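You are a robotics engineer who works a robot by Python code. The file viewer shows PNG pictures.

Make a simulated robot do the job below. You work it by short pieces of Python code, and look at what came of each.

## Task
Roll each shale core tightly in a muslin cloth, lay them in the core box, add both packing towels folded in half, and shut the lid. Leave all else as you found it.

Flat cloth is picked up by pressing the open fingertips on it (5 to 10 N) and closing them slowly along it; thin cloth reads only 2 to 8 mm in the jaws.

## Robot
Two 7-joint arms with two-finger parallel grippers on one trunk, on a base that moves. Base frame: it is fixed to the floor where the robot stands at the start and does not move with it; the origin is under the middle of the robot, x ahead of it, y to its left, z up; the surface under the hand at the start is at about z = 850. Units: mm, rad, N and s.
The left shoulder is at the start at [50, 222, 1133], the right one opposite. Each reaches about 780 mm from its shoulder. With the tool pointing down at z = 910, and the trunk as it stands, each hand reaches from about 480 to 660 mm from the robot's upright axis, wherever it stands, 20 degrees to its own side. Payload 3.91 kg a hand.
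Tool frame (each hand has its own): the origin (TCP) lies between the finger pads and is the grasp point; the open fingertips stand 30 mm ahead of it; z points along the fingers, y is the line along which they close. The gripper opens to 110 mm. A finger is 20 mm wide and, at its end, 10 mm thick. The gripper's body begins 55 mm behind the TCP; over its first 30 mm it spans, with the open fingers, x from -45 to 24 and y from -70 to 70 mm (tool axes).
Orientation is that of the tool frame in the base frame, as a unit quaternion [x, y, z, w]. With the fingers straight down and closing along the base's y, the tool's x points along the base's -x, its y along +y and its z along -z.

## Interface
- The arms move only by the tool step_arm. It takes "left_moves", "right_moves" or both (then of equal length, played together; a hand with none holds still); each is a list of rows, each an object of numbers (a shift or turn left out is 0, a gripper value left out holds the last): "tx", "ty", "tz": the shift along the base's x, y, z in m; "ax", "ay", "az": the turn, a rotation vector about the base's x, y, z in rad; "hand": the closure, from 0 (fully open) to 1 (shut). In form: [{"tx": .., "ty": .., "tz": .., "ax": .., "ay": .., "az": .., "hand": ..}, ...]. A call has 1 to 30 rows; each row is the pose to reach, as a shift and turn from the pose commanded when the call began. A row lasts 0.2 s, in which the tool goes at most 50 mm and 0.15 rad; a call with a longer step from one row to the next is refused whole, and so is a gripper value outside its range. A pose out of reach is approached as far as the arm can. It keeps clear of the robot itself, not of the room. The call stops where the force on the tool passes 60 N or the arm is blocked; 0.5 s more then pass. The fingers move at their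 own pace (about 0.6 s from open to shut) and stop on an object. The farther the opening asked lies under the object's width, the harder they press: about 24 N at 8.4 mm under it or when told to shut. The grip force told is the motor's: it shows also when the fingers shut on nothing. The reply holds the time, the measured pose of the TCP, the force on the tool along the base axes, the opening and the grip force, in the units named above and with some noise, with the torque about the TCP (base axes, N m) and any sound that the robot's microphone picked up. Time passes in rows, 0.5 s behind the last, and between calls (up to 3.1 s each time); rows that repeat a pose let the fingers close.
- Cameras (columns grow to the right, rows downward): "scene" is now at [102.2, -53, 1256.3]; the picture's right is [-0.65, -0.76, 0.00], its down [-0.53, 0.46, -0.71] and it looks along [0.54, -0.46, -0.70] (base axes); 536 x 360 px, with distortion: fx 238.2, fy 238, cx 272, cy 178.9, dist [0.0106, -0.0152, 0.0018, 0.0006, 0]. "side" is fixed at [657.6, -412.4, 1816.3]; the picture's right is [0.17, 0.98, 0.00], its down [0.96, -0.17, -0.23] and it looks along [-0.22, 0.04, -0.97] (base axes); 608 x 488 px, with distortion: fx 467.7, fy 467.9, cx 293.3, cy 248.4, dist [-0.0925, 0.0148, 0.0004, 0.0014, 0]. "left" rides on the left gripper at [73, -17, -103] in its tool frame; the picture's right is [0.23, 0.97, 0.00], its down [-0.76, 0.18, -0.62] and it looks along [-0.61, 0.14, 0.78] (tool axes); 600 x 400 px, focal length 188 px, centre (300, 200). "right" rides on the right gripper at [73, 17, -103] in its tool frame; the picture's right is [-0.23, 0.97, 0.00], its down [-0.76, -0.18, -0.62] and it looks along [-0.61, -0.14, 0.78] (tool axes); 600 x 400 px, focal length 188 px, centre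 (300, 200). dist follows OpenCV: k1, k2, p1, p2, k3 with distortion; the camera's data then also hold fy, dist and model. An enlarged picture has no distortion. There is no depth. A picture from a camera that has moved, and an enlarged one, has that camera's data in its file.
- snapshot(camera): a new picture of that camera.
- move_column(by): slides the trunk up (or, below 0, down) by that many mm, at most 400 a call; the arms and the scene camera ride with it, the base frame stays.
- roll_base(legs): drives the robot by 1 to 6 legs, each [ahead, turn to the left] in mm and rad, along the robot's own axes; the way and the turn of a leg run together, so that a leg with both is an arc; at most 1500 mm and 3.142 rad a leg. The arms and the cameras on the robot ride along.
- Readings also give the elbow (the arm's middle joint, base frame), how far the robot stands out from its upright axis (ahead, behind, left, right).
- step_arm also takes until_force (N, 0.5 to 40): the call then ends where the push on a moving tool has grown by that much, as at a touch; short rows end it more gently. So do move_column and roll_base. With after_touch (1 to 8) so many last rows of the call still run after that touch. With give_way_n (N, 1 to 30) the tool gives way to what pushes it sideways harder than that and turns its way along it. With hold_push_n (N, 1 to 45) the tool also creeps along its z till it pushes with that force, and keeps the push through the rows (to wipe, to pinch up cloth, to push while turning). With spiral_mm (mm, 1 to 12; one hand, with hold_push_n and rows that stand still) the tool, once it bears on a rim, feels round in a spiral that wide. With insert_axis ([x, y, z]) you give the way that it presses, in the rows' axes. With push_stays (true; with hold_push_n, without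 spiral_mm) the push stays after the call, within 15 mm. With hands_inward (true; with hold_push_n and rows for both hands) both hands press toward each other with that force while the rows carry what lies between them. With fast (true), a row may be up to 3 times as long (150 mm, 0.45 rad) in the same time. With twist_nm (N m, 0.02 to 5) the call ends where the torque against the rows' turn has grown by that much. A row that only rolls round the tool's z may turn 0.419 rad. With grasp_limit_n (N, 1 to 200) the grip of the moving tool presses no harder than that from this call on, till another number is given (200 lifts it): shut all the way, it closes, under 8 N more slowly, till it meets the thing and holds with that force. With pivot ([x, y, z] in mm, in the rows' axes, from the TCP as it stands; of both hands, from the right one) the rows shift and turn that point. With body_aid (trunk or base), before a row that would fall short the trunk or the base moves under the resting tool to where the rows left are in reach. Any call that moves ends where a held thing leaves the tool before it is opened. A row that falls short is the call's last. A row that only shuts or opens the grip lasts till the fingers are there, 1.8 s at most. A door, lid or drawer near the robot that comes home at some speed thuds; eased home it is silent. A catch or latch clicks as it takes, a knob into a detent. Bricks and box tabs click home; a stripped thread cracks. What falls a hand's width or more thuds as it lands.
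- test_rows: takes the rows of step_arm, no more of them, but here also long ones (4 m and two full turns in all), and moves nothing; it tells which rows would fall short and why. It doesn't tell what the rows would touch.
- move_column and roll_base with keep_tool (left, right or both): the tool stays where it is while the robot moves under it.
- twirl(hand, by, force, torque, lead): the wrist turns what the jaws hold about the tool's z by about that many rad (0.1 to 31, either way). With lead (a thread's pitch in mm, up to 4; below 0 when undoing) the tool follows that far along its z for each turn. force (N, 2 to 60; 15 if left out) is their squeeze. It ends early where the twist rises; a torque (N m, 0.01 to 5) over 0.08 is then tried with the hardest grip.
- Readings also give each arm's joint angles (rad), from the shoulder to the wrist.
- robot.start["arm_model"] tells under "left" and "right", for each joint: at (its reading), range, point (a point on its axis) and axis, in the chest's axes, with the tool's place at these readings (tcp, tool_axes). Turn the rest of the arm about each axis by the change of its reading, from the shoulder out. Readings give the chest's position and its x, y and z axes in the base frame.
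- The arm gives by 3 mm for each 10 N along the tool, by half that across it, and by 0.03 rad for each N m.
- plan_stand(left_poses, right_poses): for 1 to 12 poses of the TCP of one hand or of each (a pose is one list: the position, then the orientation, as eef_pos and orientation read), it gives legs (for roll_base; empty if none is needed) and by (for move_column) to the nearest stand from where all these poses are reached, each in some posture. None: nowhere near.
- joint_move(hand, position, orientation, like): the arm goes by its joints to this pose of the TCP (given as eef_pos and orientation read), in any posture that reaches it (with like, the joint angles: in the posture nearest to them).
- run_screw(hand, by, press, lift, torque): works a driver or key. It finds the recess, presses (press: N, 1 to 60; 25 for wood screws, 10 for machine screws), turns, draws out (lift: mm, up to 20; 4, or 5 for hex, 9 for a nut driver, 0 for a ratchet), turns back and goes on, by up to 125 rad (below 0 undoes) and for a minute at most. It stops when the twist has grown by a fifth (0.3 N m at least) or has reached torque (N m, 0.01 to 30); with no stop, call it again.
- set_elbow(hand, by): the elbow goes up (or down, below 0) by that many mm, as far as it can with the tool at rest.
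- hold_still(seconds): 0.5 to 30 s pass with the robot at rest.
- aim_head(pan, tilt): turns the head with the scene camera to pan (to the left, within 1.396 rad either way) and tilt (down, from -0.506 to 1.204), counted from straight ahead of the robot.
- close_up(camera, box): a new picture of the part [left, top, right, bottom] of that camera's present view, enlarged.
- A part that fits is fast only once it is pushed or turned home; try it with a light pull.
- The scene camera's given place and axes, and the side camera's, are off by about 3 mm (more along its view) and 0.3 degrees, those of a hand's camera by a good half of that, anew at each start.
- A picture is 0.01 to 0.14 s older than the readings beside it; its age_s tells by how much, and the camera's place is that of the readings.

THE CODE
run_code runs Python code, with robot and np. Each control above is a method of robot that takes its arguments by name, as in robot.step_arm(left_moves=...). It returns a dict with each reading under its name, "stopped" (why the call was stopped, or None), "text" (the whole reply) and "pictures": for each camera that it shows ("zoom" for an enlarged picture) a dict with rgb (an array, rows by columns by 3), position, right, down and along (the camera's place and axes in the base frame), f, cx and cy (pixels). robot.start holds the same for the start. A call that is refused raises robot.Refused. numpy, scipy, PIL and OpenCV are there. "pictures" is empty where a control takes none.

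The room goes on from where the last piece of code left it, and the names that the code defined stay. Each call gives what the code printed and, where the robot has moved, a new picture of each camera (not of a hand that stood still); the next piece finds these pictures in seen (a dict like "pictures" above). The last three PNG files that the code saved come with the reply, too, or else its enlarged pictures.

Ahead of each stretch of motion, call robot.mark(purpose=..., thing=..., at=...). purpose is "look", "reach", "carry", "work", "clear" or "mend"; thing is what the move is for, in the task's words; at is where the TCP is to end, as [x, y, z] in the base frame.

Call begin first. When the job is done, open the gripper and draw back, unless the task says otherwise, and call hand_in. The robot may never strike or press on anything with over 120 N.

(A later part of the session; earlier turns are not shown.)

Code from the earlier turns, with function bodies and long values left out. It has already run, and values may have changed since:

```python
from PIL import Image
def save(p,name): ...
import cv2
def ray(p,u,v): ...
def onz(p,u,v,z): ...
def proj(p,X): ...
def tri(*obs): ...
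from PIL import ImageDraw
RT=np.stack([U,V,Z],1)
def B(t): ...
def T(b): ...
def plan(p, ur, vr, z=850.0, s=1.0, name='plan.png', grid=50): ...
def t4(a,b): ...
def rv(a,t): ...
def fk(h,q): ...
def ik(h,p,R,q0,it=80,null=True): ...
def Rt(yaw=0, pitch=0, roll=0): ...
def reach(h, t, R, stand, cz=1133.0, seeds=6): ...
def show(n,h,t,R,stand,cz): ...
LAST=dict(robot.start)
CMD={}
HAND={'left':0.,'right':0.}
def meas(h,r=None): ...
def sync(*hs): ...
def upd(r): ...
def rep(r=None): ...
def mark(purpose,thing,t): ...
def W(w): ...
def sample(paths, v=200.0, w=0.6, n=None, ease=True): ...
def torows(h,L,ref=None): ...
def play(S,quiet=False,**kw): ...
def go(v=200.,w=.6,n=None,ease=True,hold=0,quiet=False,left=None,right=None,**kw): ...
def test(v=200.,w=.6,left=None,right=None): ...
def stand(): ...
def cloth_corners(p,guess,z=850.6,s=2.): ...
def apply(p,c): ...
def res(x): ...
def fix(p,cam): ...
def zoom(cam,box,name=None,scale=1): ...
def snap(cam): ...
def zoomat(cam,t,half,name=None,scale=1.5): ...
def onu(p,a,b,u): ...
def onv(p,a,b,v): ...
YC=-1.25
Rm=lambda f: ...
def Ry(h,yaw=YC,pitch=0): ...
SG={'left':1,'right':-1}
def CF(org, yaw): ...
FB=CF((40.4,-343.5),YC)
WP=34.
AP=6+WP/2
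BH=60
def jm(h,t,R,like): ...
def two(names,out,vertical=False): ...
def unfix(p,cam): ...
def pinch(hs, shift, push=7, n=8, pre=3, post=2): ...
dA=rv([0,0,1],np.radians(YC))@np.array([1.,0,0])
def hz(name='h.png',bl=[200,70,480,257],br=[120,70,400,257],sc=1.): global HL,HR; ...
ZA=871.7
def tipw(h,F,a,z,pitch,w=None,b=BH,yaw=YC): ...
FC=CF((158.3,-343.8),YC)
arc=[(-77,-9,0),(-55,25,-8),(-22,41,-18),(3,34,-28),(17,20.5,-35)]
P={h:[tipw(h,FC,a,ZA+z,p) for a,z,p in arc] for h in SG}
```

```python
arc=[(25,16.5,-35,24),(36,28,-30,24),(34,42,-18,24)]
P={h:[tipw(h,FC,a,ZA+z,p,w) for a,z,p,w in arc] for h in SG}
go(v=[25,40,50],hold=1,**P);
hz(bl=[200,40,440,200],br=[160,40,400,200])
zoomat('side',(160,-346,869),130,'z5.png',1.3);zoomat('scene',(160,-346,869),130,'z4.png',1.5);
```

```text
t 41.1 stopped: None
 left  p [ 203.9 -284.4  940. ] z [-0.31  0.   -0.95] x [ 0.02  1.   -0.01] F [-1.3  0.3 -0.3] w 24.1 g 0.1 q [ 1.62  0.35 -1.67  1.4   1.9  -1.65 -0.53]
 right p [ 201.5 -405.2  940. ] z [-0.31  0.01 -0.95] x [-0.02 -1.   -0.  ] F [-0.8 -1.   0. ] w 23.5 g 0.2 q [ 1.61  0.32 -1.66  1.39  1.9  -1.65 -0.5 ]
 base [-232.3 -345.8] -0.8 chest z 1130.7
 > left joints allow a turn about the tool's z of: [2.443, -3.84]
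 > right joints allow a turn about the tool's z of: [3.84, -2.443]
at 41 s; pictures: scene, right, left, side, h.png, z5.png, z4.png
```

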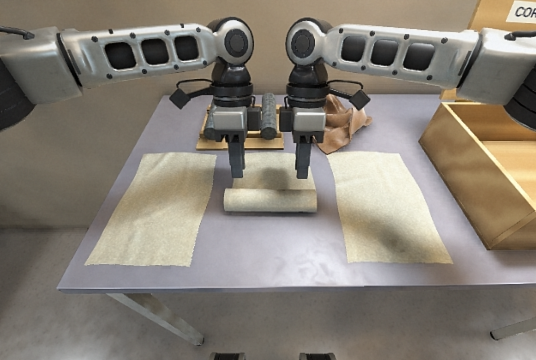

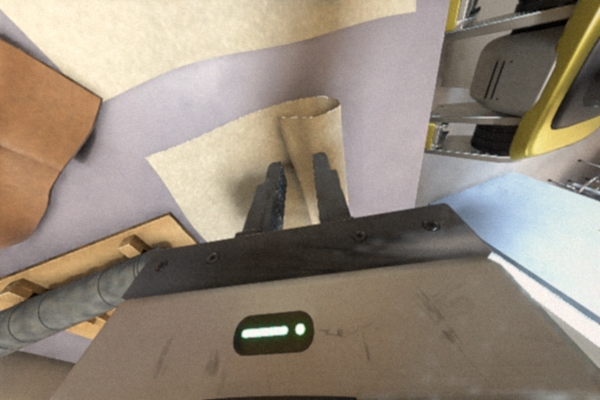

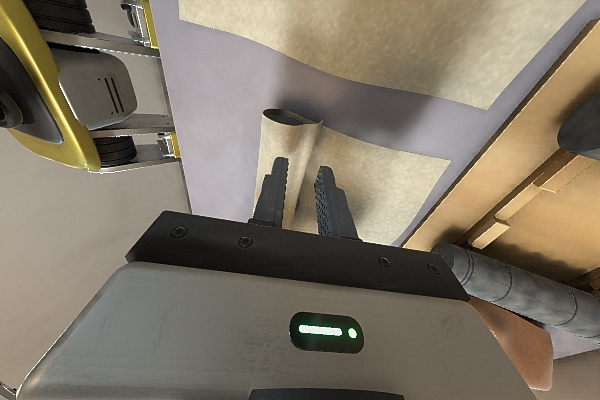

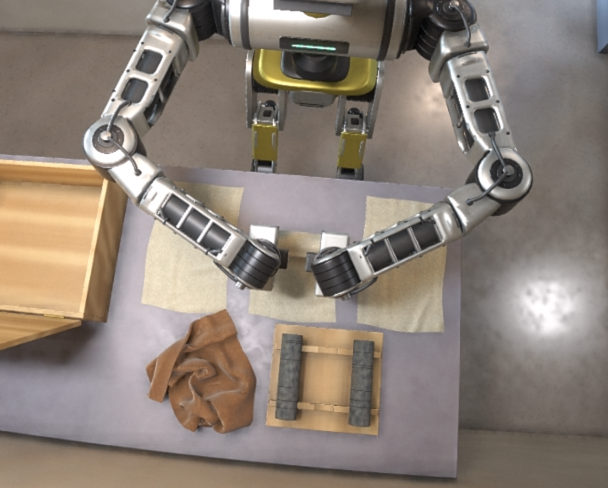

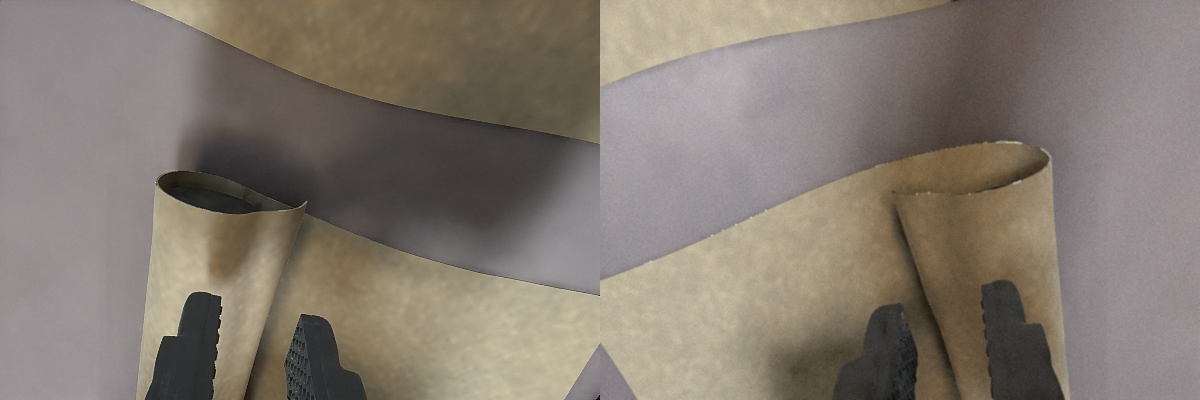

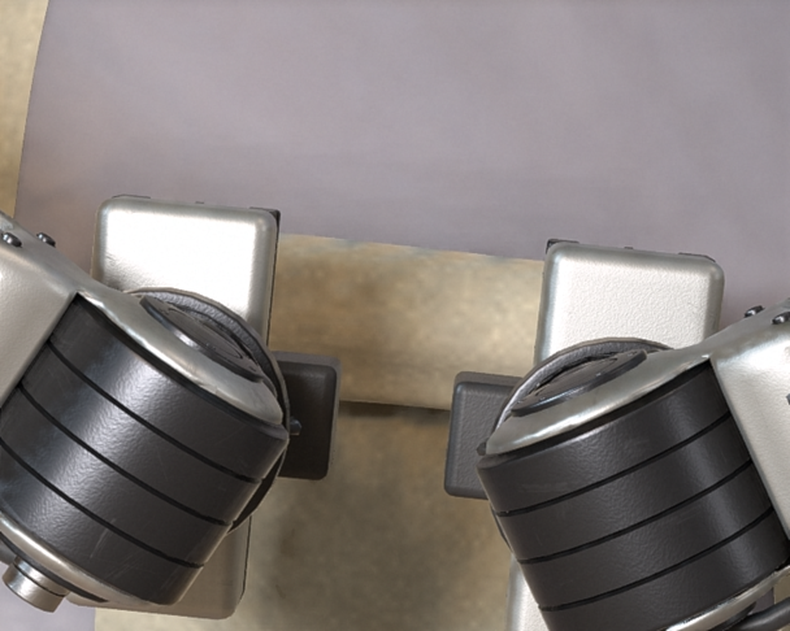

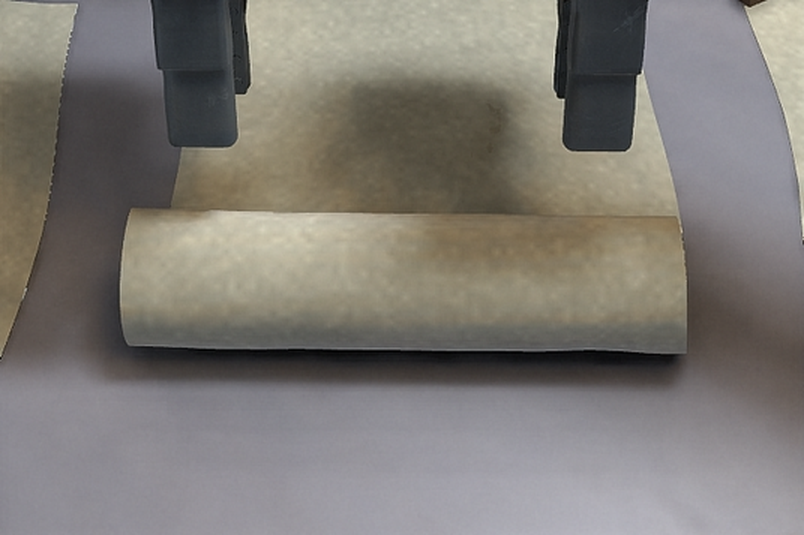

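```python
def sight(p,a,b,F=None,yaw=YC):
    # sight line in the (a,z) plane of frame F: returns origin, direction
    F=F or FC;o,d=ray(p,a,b);Rq=rv([0,0,1],-np.radians(yaw));o=Rq@(T(o)-F(0,0,0));d=Rq@(RT.T@d);return o,d
def at_z(p,a,b,z,F=None):
    o,d=sight(p,a,b,F);return (o+d*(z-o[2])/d[2]).round(1)
def tang(p,a,b,z=ZA,F=None):
    # signed distance of the sight line from the point (0,z)
    o,d=sight(p,a,b,F);n=np.array([-d[2],d[0]]);n/=np.linalg.norm(n);n*=np.sign(n[0]);return round(float(n@(o[[0,2]]-[0,z])),1),n.round(2)
zs5=zoomat('side',(160,-346,869),130);zs4=zoomat('scene',(160,-346,869),130)
print('side back',tang(zs5,400/1.3,245/1.3),'front edge',tang(zs5,400/1.3,404/1.3),[at_z(zs5,400/1.3,404/1.3,z) for z in(852,860,870)])
print('scene low',tang(zs4,400/1.5,350/1.5),'top',tang(zs4,400/1.5,212/1.5))
print('left back',tang(HL,146,300),'front',tang(HL,281,290),[at_z(HL,281,290,z) for z in(852,860,870)],'corner',[at_z(HL,306,201,z) for z in(852,860,870)])
print('right back',tang(HR,460,300),'front',tang(HR,325,290),[at_z(HR,325,290,z) for z in(852,860,870)],'corner',[at_z(HR,292,191,z) for z in(852,860,870)])
hz(bl=[250,85,355,155],br=[260,80,365,150])
```

```text
side back (-21.4, array([ 0.97, -0.26])) front edge (30.7, array([ 0.98, -0.21])) [array([ 27.2,   0.9, 852. ]), array([ 28.9,   1. , 860. ]), array([ 31. ,   1.1, 870. ])]
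scene low (-24.9, array([0.83, 0.55])) top (19.6, array([0.78, 0.63]))
left back (-19.2, array([ 0.9 , -0.43])) front (34.9, array([ 0.99, -0.14])) [array([ 32.5,  50. , 852. ]), array([ 33.6,  53.7, 860. ]), array([ 35.1,  58.2, 870. ])] corner [array([ 32.1,  88.3, 852. ]), array([ 33.3,  90.3, 860. ]), array([ 34.7,  92.8, 870. ])]
right back (-21.2, array([ 0.9 , -0.44])) front (32.7, array([ 0.99, -0.15])) [array([ 30.1, -44.7, 852. ]), array([ 31.3, -48.4, 860. ]), array([ 32.9, -52.9, 870. ])] corner [array([ 31.8, -87.4, 852. ]), array([ 33. , -89.3, 860. ]), array([ 34.4, -91.6, 870. ])]
at 41 s; pictures: h.png
```

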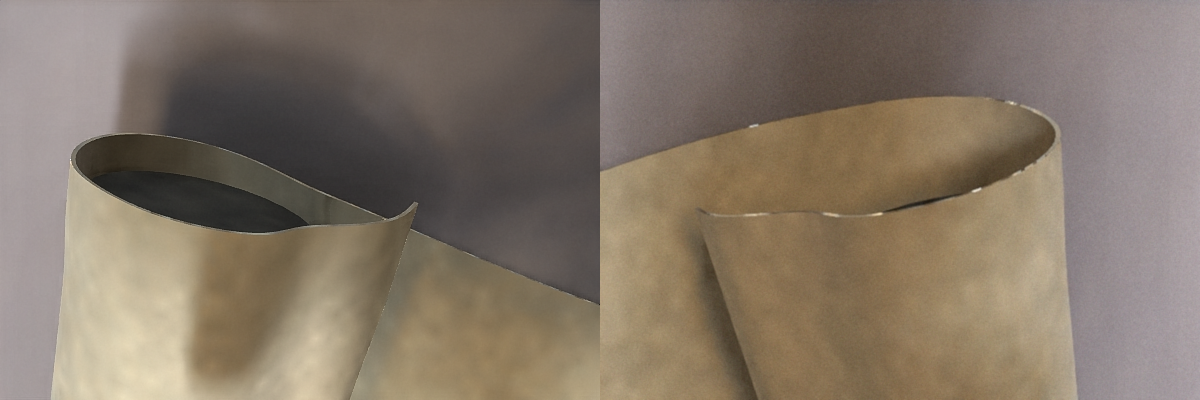

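```python
arc=[(14,36,-6,56),(7,22,0,66),(6.5,-5,0,66)]
P={h:[tipw(h,FC,a,ZA+z,p,w) for a,z,p,w in arc] for h in SG}
mark('work','roll the shale core in the muslin cloth',P['left'][-1][0])
go(v=[70,70,60],quiet=True,**P);
arc=[(3,-5,0,48),(2.5,-5,0,39)]
P={h:[tipw(h,FC,a,ZA+z,p,w) for a,z,p,w in arc] for h in SG}
go(n=5,ease=False,hold=2,**P);
hz(bl=[220,90,400,210],br=[200,90,380,210])
```

```text
t 45.6 stopped: None
 left  p [ 163.6 -283.5  893.8] z [ 0.01 -0.   -1.  ] x [ 0.02  1.   -0.  ] F [-2.9 -0.4 -0.7] w 43.4 g 12.5 q [ 1.62  0.47 -1.79  1.86  1.56 -1.37 -0.2 ]
 right p [ 161.  -404.   894.1] z [ 0. -0. -1.] x [-0.02 -1.    0.  ] F [-0.9 -0.4 -0.3] w 43.4 g 12.2 q [ 1.62  0.43 -1.78  1.83  1.56 -1.38 -0.17]
 base [-232.3 -345.8] -0.8 chest z 1130.2
 > left_mean force: [-2.93, 0.4, -0.71]
 > right_mean force: [-1.11, -0.15, -0.25]
 > left joints allow a turn about the tool's z of: [2.793, -3.142]
 > right joints allow a turn about the tool's z of: [3.142, -2.793]
at 46 s; pictures: scene, right, left, side, h.png
```

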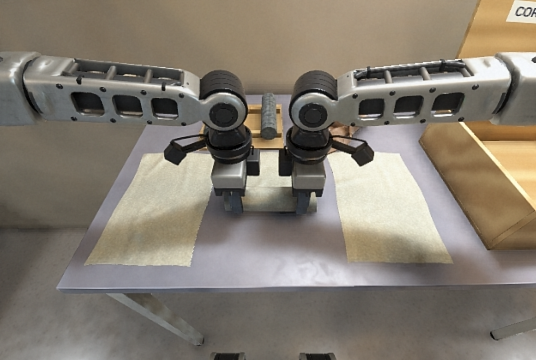

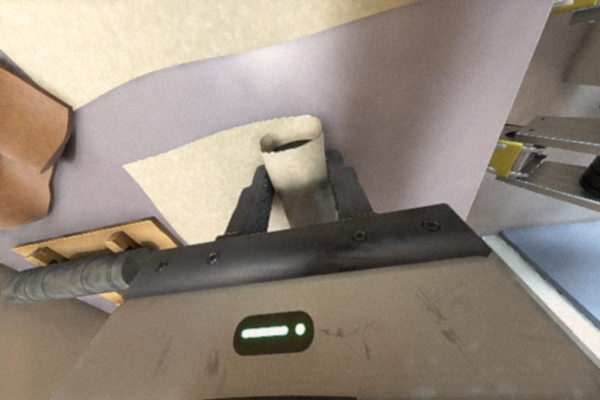

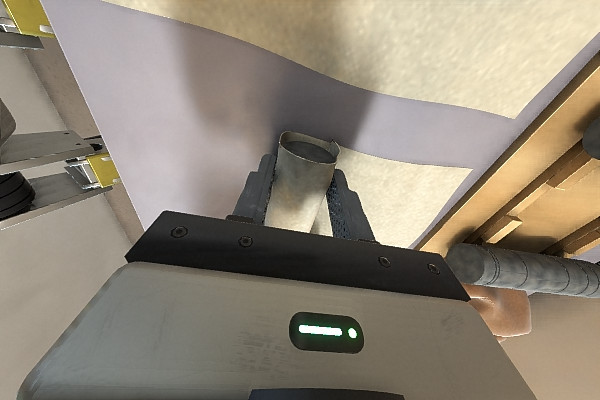

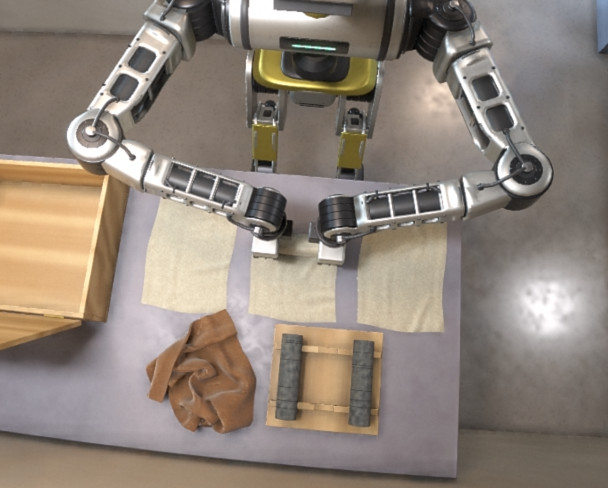

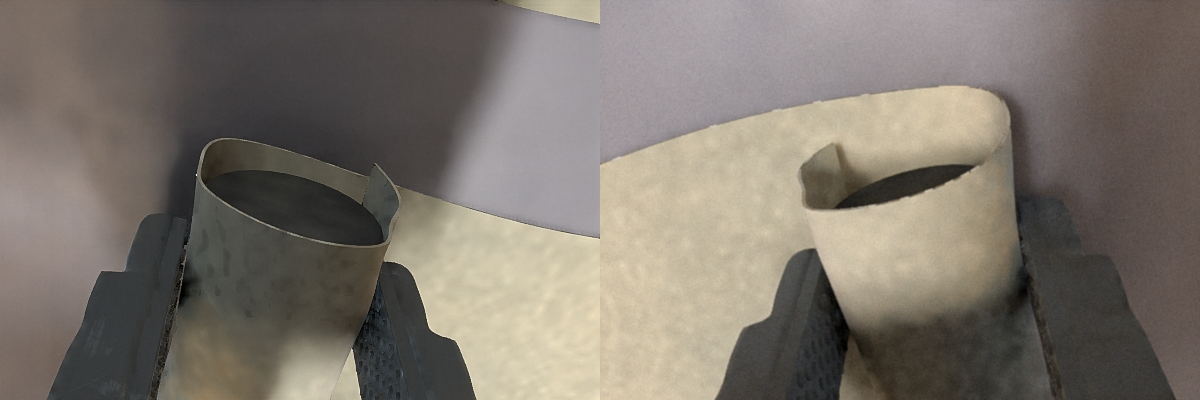

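```python
sync()
def turn_about(h,c,dp,da,dz,yaw=YC):
    # rotate hand's present command about the core axis through c by dp degrees (forward roll >0), then shift
    ax=rv([0,0,1],np.radians(yaw))@np.array([0,1.,0]);Rr=rv(ax,np.radians(dp));p,R=CMD[h]
    return (c+Rr@(p-c)+rv([0,0,1],np.radians(yaw))@np.array([da,0,dz]),Rr@R)
c=(CMD['left'][0]+CMD['right'][0])/2;c[2]=ZA;print(c)
P={h:[turn_about(h,c,*x) for x in[(6,0,2),(16,1,3),(27,2.5,3),(33,4,1)]] for h in SG}
go(w=.4,v=40,hold=2,**P);
hz(bl=[220,90,400,210],br=[200,90,380,210])
zoomat('scene',(160,-346,869),130,'z4.png',1.5);
```

```text
[ 162.3  -343.74  871.7 ]
t 48.1 stopped: None
 left  p [ 179.3 -283.5  892.8] z [-0.54  0.01 -0.84] x [ 0.02  1.   -0.  ] F [-2.   0.2  2.4] w 43.1 g 12.3 q [ 1.48  0.29 -1.7   1.25  2.   -1.72 -0.61]
 right p [ 177.  -404.1  893.3] z [-0.54  0.01 -0.84] x [-0.02 -1.   -0.  ] F [-3.6  1.1  5.4] w 43.1 g 10.9 q [ 1.48  0.26 -1.69  1.23  2.   -1.73 -0.59]
 base [-232.3 -345.8] -0.8 chest z 1132.3
 > left_mean force: [-1.73, 0.47, 1.52]
 > right_mean force: [-2.88, 2.32, 5.45]
 > left joints allow a turn about the tool's z of: [2.443, -4.014]
 > right joints allow a turn about the tool's z of: [4.014, -2.443]
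at 48 s; pictures: scene, right, left, side, h.png, z4.png
```

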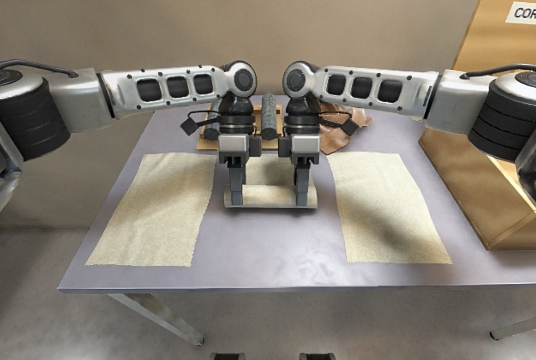

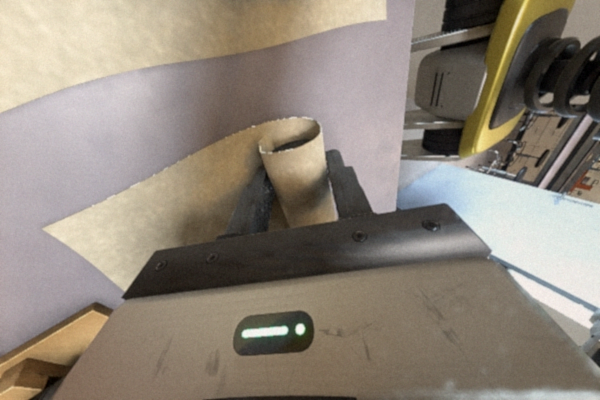

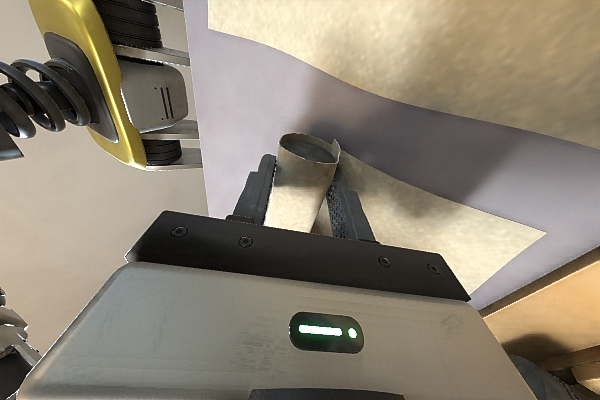

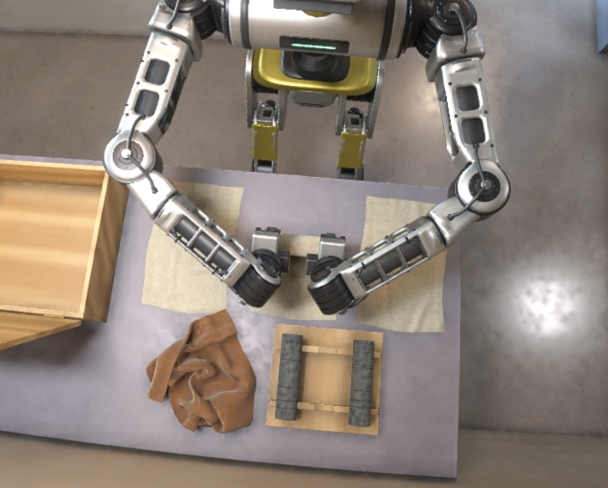

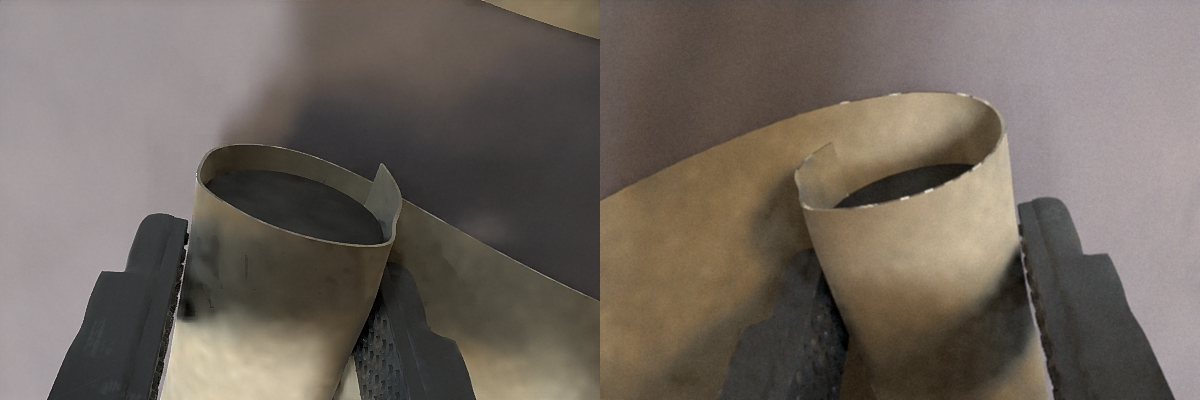

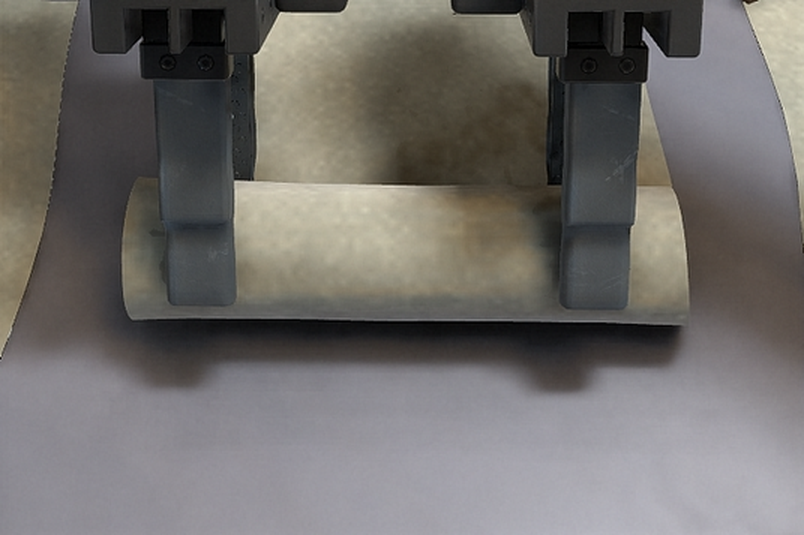

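```python
FC=CF((166.0,-343.9),YC)
RHO=4.;WS=12.;HF=WS/2+10-RHO
def topstart(R,Zc,psi=28):
    s=np.radians(psi);return -(R+RHO)*np.sin(s)-HF, Zc+(R+RHO)*np.cos(s)-RHO
def regrip_top(h,F,R,Zc):
    p,Rr=CMD[h];z=Rr[:,2];a0,z0=topstart(R,Zc)
    go(**{h:[(p,Rr,47),(p-5*z,Rr,55)]},n=3,ease=False,quiet=True)
    return go(v=[70,70,70,35],**{h:[tipw(h,F,9,Zc+17,-24,55),tipw(h,F,0,Zc+31,-10,40),tipw(h,F,a0+2,Zc+29,0,WS),tipw(h,F,a0,z0-1,0,WS)]})
regrip_top('left',FC,21.7,ZA+.5)
hz(bl=[220,70,420,203],br=[200,90,380,210])
```

```text
t 53.2 stopped: None
 left  p [ 142.9 -283.5  921.5] z [-0. -0. -1.] x [ 0.02  1.   -0.  ] F [-2.1 -0.3  3.2] w 11.8 g 0.0 q [ 1.68  0.49 -1.76  1.94  1.61 -1.4  -0.14]
 right p [ 177.  -404.1  893.3] z [-0.54  0.01 -0.84] x [-0.02 -1.    0.  ] F [-2.4 -0.2  5.1] w 43.1 g 10.9 q [ 1.48  0.26 -1.71  1.23  2.02 -1.72 -0.59]
 base [-232.3 -345.8] -0.8 chest z 1132.4
 > left joints allow a turn about the tool's z of: [2.793, -3.142]
at 54 s; pictures: scene, left, side, h.png
```

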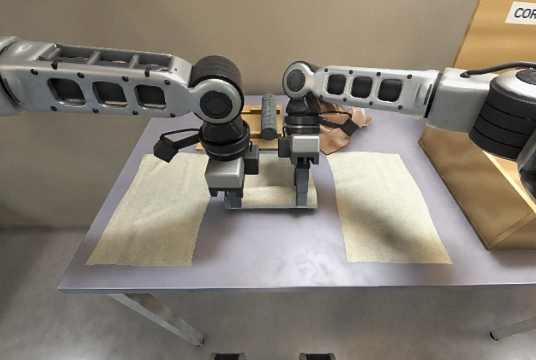

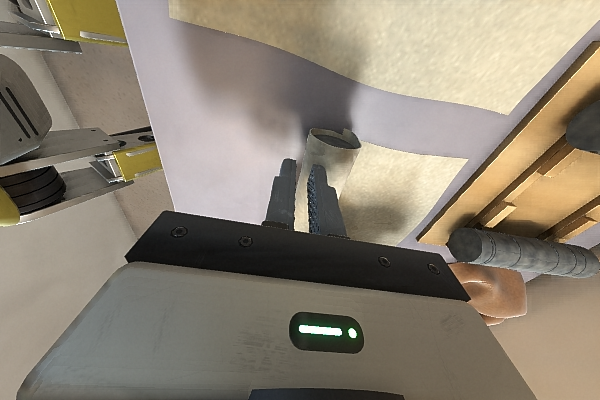

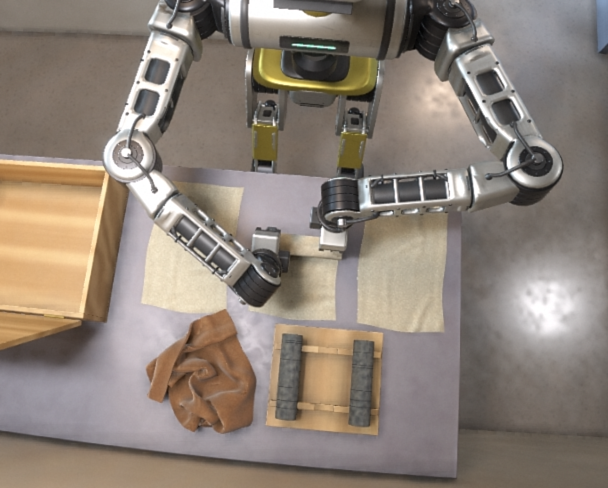

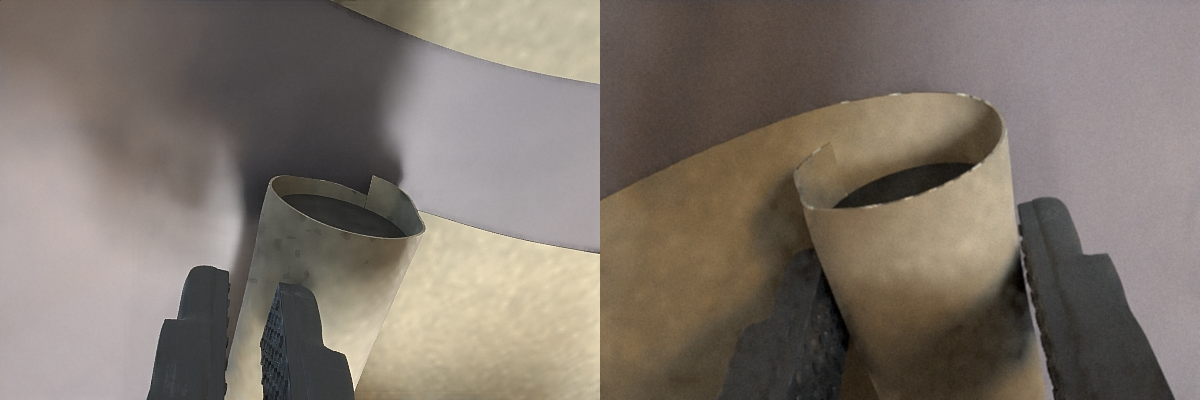

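```python
regrip_top('right',FC,21.7,ZA+.5)
def stroke(F,R,Zc,psi0=28,psi1=28,push=5,speed=45.,adv=None):
    s0,s1=np.radians([psi0,psi1]);Q=R+RHO;pts=[]
    for s in np.linspace(-s0,0,12): pts.append((Q*(s+s0),Q*(s+s0)+Q*np.sin(s)-HF,Zc+Q*np.cos(s)-RHO))
    for d in np.linspace(0,2*HF,13)[1:]: pts.append((Q*s0+d,Q*s0+2*d-HF,Zc+R))
    for s in np.linspace(0,s1,12)[1:]: pts.append((Q*(s0+s)+2*HF,Q*(s0+s)+3*HF+Q*np.sin(s),Zc+Q*np.cos(s)-RHO))
    pts=np.array(pts);tot=pts[-1,0] if adv is None else min(adv,pts[-1,0])
    N=int(np.ceil(2*tot/speed/.2))+2;wt=np.ones(N);wt[0]=wt[-1]=.35;wt[1]=wt[-2]=.75;dd=np.cumsum(wt)/wt.sum()*tot
    S={}
    for h in SG:
        p0,R0=CMD[h];ref=F(pts[0,1],0,pts[0,2])
        S[h]=[(p0+F(np.interp(d,pts[:,0],pts[:,1]),0,np.interp(d,pts[:,0],pts[:,2]))-ref,R0,HAND[h]) for d in dd];S[h].append(S[h][-1])
    r=play(S,hold_push_n=push) if push else play(S)
    return tot
adv=stroke(FC,21.7,ZA+.5);print(adv)
hz(bl=[220,70,420,203],br=[180,70,380,203])
zoomat('scene',(210,-346,869),130,'z4.png',1.5);
```

```text
t 57.3 stopped: None
 left  p [ 142.7 -283.5  920.8] z [-0. -0. -1.] x [ 0.02  1.   -0.  ] F [-2.4 -1.1  3. ] w 11.8 g 0.1 q [ 1.68  0.49 -1.76  1.94  1.61 -1.41 -0.14]
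 right p [ 140.3 -403.6  920.9] z [-0. -0. -1.] x [-0.02 -1.    0.  ] F [-1.   0.2  2.1] w 11.8 g 0.1 q [ 1.68  0.45 -1.76  1.92  1.62 -1.41 -0.1 ]
 base [-232.3 -345.8] -0.8 chest z 1130.8
 > right joints allow a turn about the tool's z of: [3.142, -2.793]
t 60.3 stopped: None
 left  p [ 240.2 -285.   920.5] z [-0. -0. -1.] x [ 0.02  1.   -0.  ] F [-1.  -0.3  4.5] w 11.8 g 0.0 q [ 1.63  0.38 -1.72  1.51  1.64 -1.44 -0.46]
 right p [ 237.3 -405.5  921.1] z [-0. -0. -1.] x [-0.02 -1.    0.  ] F [-1.1  0.4  3.8] w 11.8 g 0.0 q [ 1.63  0.35 -1.72  1.5   1.64 -1.45 -0.42]
 base [-232.3 -345.8] -0.8 chest z 1130.8
 > left joints allow a turn about the tool's z of: [2.443, -3.491]
 > right joints allow a turn about the tool's z of: [3.491, -2.443]
49.11877859470239
at 63 s; pictures: scene, right, left, side, h.png, z4.png
```

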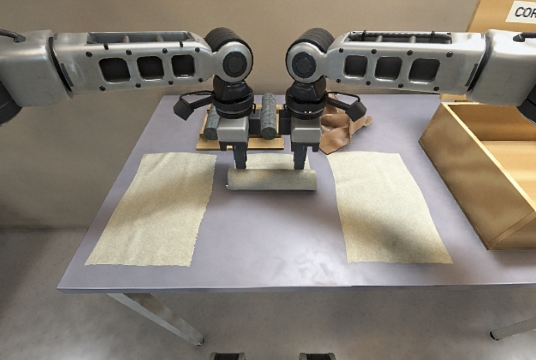

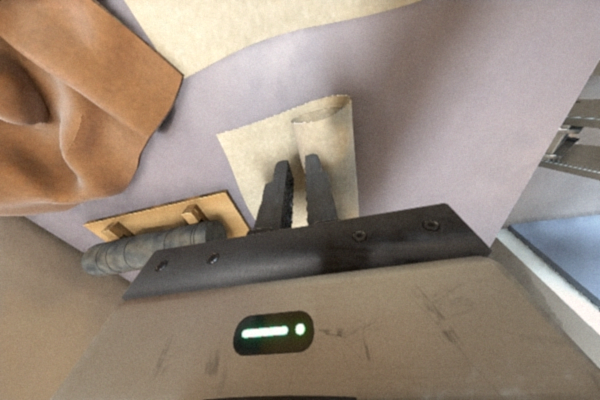

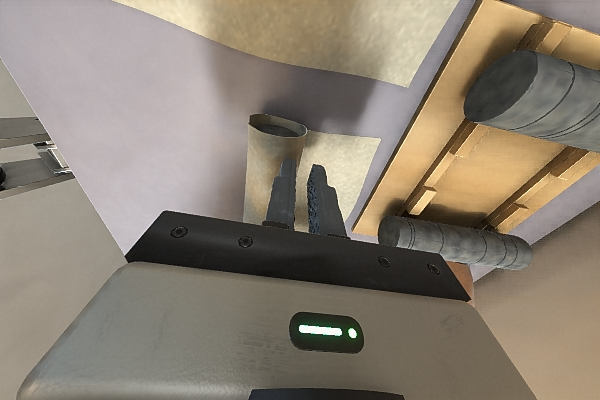

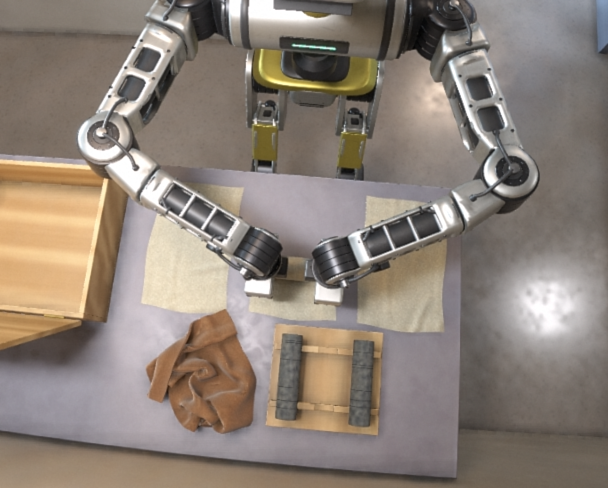

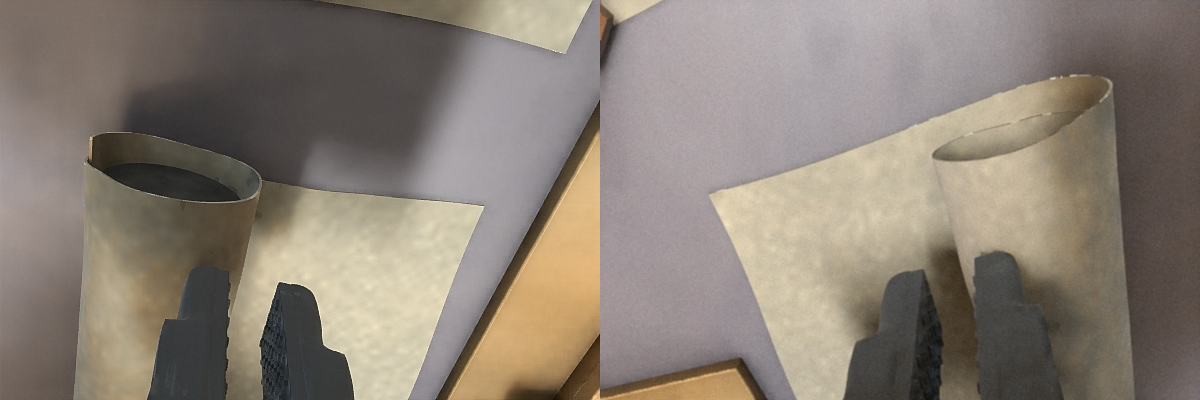

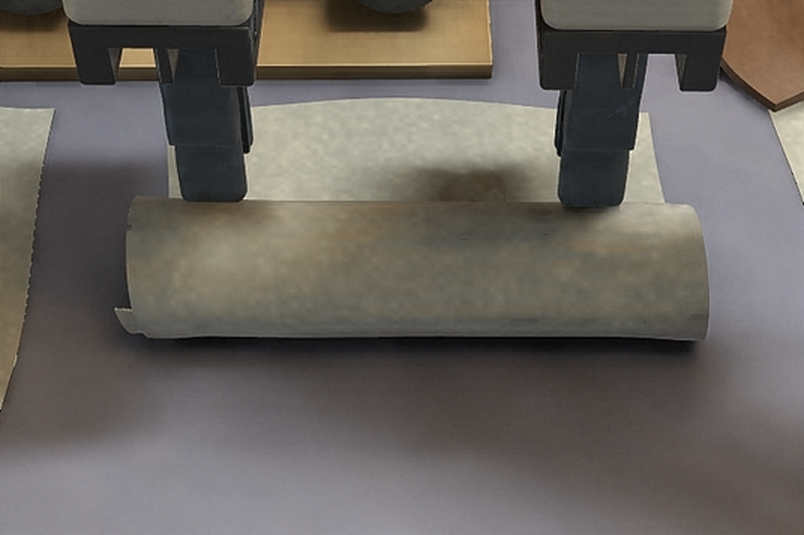

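```python
def overlay(p,F,cs,name=None,scale=1.5):
    im=Image.fromarray(p['rgb']);im=im.resize((int(im.width*scale),int(im.height*scale)),Image.LANCZOS);d=ImageDraw.Draw(im)
    for (a,b,z,r,col) in cs:
        t=np.linspace(0,2*np.pi,60);pts=(proj(p,[B(F(a+r*np.cos(x),b,z+r*np.sin(x))) for x in t])+.5)*scale-.5
        d.line([tuple(x) for x in pts],fill=col)
    if name: im.save(name)
    return im
HL=zoom('left',[232,95,322,155]);HR=zoom('right',[278,80,368,140])
two([overlay(HL,FC,[(49,82,872,20.7,(255,0,0))],scale=1),overlay(HR,FC,[(49,-78,872,20.7,(255,0,0))],scale=1)],'h.png')
zs4=zoomat('scene',(210,-346,869),130);zs5=zoomat('side',(210,-346,869),130,'z5.png',1.3)
print('scene low',tang(zs4,400/1.5,337/1.5),'top',tang(zs4,400/1.5,202/1.5))
```

```text
scene low (12.1, array([0.78, 0.63])) top (53.4, array([0.72, 0.69]))
at 70 s; pictures: h.png, z5.png
```

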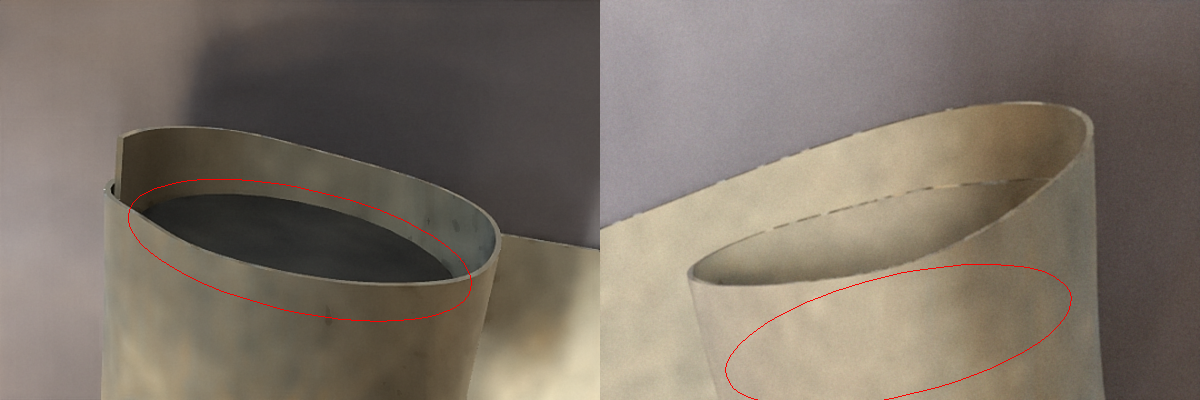

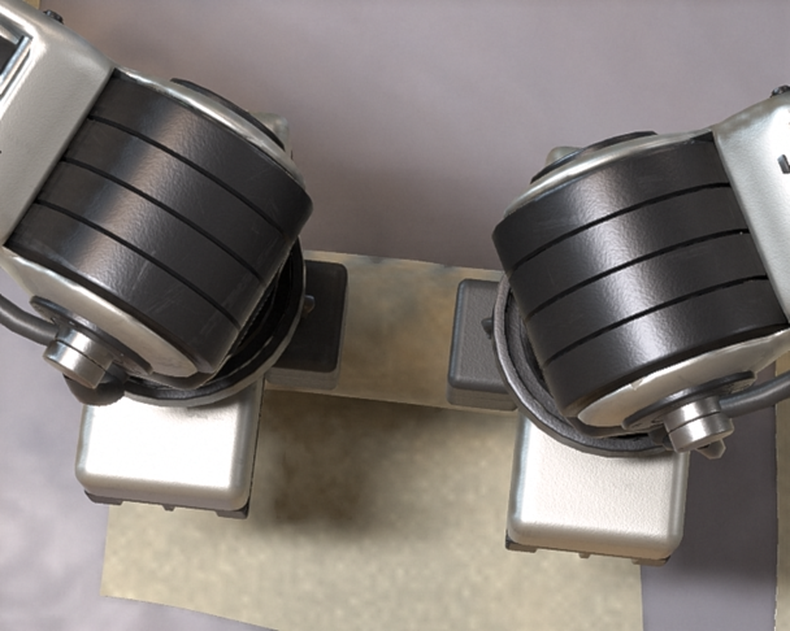

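```python
print('side back',tang(zs5,400/1.3,260/1.3),'front',tang(zs5,400/1.3,402/1.3),'far corner',at_z(zs5,103/1.3,596/1.3,850.5))
def stepback(F,R,Zc):
    a0,z0=topstart(R,Zc)
    P={h:[tipw(h,F,-a0+1,Zc+R+3,0),tipw(h,F,0,Zc+R+8,0),tipw(h,F,a0,Zc+R+4,0),tipw(h,F,a0,z0-.5,0)] for h in SG}
    return go(v=[35,90,90,30],**P)
def roll_meas(F,name='z5.png'):
    # back and front of the roll, seen from the side camera between the hands
    p=zoomat('side',F(0,0,872),110,name,1.2);out=[]
    for b in(-10,0,10):
        a=np.arange(-45,45,.25);uv=proj(p,[B(F(x,b,872)) for x in a]).astype('f4')
        c=cv2.remap(p['rgb'].astype('f4'),uv[:,0][None],uv[:,1][None],cv2.INTER_LINEAR)[0]
        y=(c[:,0]-c[:,2])/c.sum(1);g=np.gradient(cv2.GaussianBlur(y[None],(0,0),3)[0]);l=np.gradient(cv2.GaussianBlur(c.sum(1)[None],(0,0),3)[0])
        out.append((a[np.argmax(g*(a<0))],a[np.argmin(l*((a>10)&(a<35)))]))
    print('roll back/front',out);return p
FC=CF(FC(48.5,0,0)[:2],YC)
stepback(FC,22.2,ZA+.5)
adv=stroke(FC,22.5,ZA+.5);FC=CF(FC(adv,0,0)[:2],YC);print(adv,FC(0,0,0))
hz(bl=[220,70,420,203],br=[180,70,380,203])
roll_meas(FC);
```

```text
side back (23.8, array([ 0.98, -0.21])) front (71.0, array([ 0.99, -0.16])) far corner [143.9 -88.4 850.5]
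t 76.0 stopped: None
 left  p [ 191.2 -285.   920.4] z [ 0.01 -0.   -1.  ] x [ 0.03  1.   -0.  ] F [-1.6  0.3  3.6] w 11.8 g 0.1 q [ 1.64  0.45 -1.72  1.75  1.6  -1.44 -0.3 ]
 right p [ 188.8 -404.8  920.3] z [ 0.01 -0.   -1.  ] x [-0.02 -1.    0.  ] F [-2.1  0.4  5. ] w 11.5 g 0.1 q [ 1.64  0.42 -1.72  1.73  1.6  -1.44 -0.25]
 base [-232.4 -345.8] -0.8 chest z 1130.9
 > left joints allow a turn about the tool's z of: [2.618, -3.316]
 > right joints allow a turn about the tool's z of: [3.316, -2.618]
t 79.8 stopped: None
 left  p [ 289.9 -286.8  921.4] z [ 0.01 -0.   -1.  ] x [ 0.03  1.   -0.  ] F [-0.   0.4  5.4] w 11.8 g 0.0 q [ 1.59  0.29 -1.68  1.24  1.62 -1.48 -0.63]
 right p [ 287.7 -406.3  921.6] z [ 0.01  0.   -1.  ] x [-0.03 -1.   -0.  ] F [-1.1 -0.7  4.5] w 11.8 g 0.1 q [ 1.59  0.26 -1.68  1.23  1.62 -1.48 -0.59]
 base [-232.3 -345.8] -0.8 chest z 1130.8
 > left joints allow a turn about the tool's z of: [2.269, -3.665]
 > right joints allow a turn about the tool's z of: [3.665, -2.269]
49.90068609959585 [ 264.38 -346.05    0.  ]
roll back/front [(np.float64(-21.75), np.float64(22.5)), (np.float64(-18.75), np.float64(22.75)), (np.float64(-21.0), np.float64(22.75))]
at 83 s; pictures: scene, right, left, side, h.png, z5.png
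```

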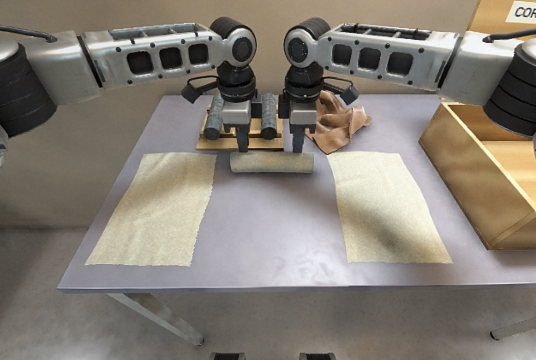

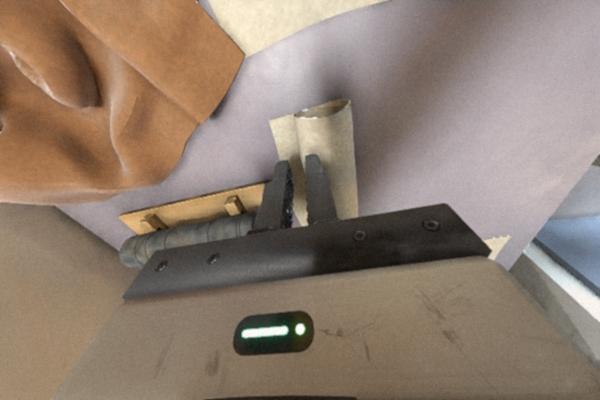

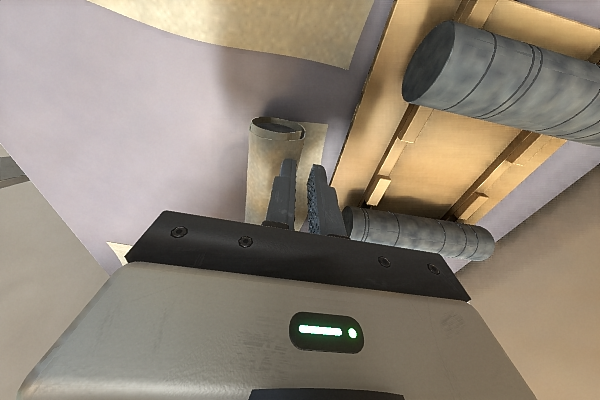

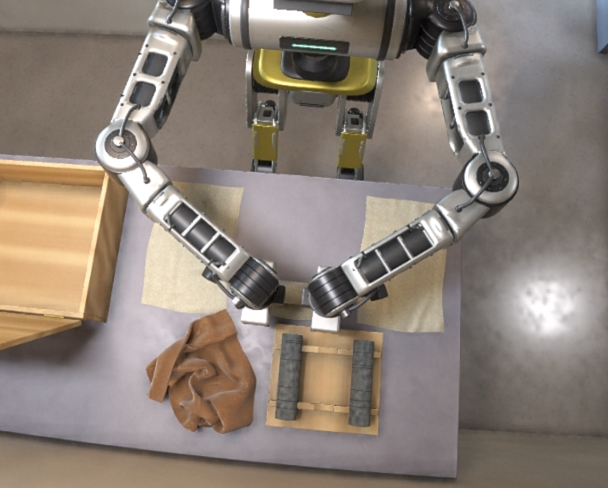

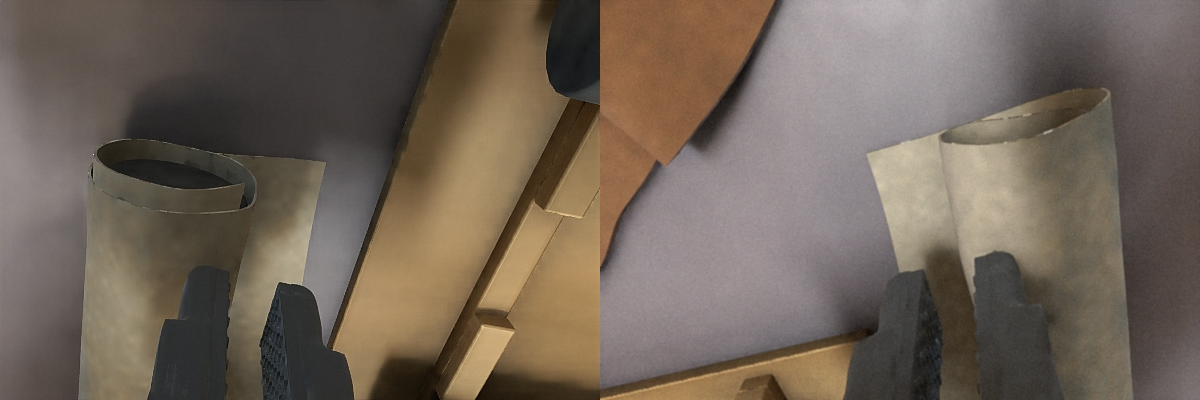

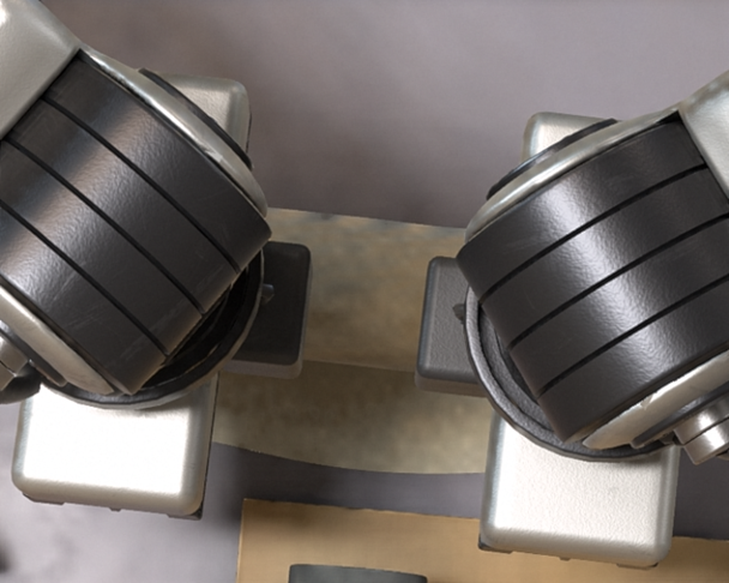

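```python
FC=CF(FC(.3,0,0)[:2],YC)
stepback(FC,22.7,ZA+.7)
adv=stroke(FC,22.9,ZA+.7,adv=38);FC=CF(FC(adv,0,0)[:2],YC);print(adv,FC(0,0,0))
mark('clear','rolled shale core',CMD['left'][0]+[0,0,25])
go(v=50,**{h:[(CMD[h][0]+[0,0,22],None)] for h in SG});
hz(bl=[220,60,420,193],br=[180,60,380,193])
roll_meas(FC);zoomat('scene',FC(0,0,869),130,'z4.png',1.5);
```

```text
t 86.1 stopped: None
 left  p [ 241.  -285.6  921.5] z [-0. -0. -1.] x [ 0.02  1.   -0.  ] F [-1.2 -0.1  4.5] w 11.8 g 0.1 q [ 1.59  0.38 -1.66  1.51  1.6  -1.48 -0.46]
 right p [ 238.2 -405.9  921.4] z [ 0.  0. -1.] x [-0.02 -1.    0.  ] F [-1.5  0.5  5.7] w 11.8 g 0.1 q [ 1.59  0.35 -1.66  1.5   1.6  -1.48 -0.43]
 base [-232.4 -345.8] -0.8 chest z 1131.0
 > left joints allow a turn about the tool's z of: [2.443, -3.491]
 > right joints allow a turn about the tool's z of: [3.491, -2.443]
t 88.6 stopped: None
 left  p [ 316.4 -287.2  922.6] z [-0.01 -0.   -1.  ] x [ 0.02  1.   -0.  ] F [-1.3 -0.1  5.2] w 12.0 g 0.1 q [ 1.57  0.21 -1.63  1.05  1.6  -1.52 -0.74]
 right p [ 313.9 -407.6  923.1] z [-0. -0. -1.] x [-0.02 -1.    0.  ] F [-1.7  0.1  5.7] w 11.8 g 0.4 q [ 1.57  0.19 -1.63  1.04  1.6  -1.52 -0.72]
 base [-232.3 -345.8] -0.8 chest z 1130.8
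 > left joints allow a turn about the tool's z of: [2.269, -3.665]
 > right joints allow a turn about the tool's z of: [3.665, -2.269]
38 [ 302.67 -346.88    0.  ]
t 90.1 stopped: None
 left  p [ 316.7 -287.   941.6] z [-0. -0. -1.] x [ 0.02  1.   -0.  ] F [-1.1 -0.4 -0.9] w 12.0 g 0.0 q [ 1.6   0.22 -1.61  1.06  1.61 -1.55 -0.74]
 right p [ 314.9 -407.7  941.7] z [-0. -0. -1.] x [-0.02 -1.    0.  ] F [-1.  -0.6  0.2] w 11.8 g 0.1 q [ 1.6   0.19 -1.61  1.04  1.61 -1.55 -0.72]
 base [-232.3 -345.8] -0.8 chest z 1130.8
 > left joints allow a turn about the tool's z of: [2.269, -3.665]
 > right joints allow a turn about the tool's z of: [3.665, -2.269]
roll back/front [(np.float64(-25.0), np.float64(20.25)), (np.float64(-22.0), np.float64(20.5)), (np.float64(-25.25), np.float64(20.5))]
at 90 s; pictures: scene, right, left, side, h.png, z5.png, z4.png
```

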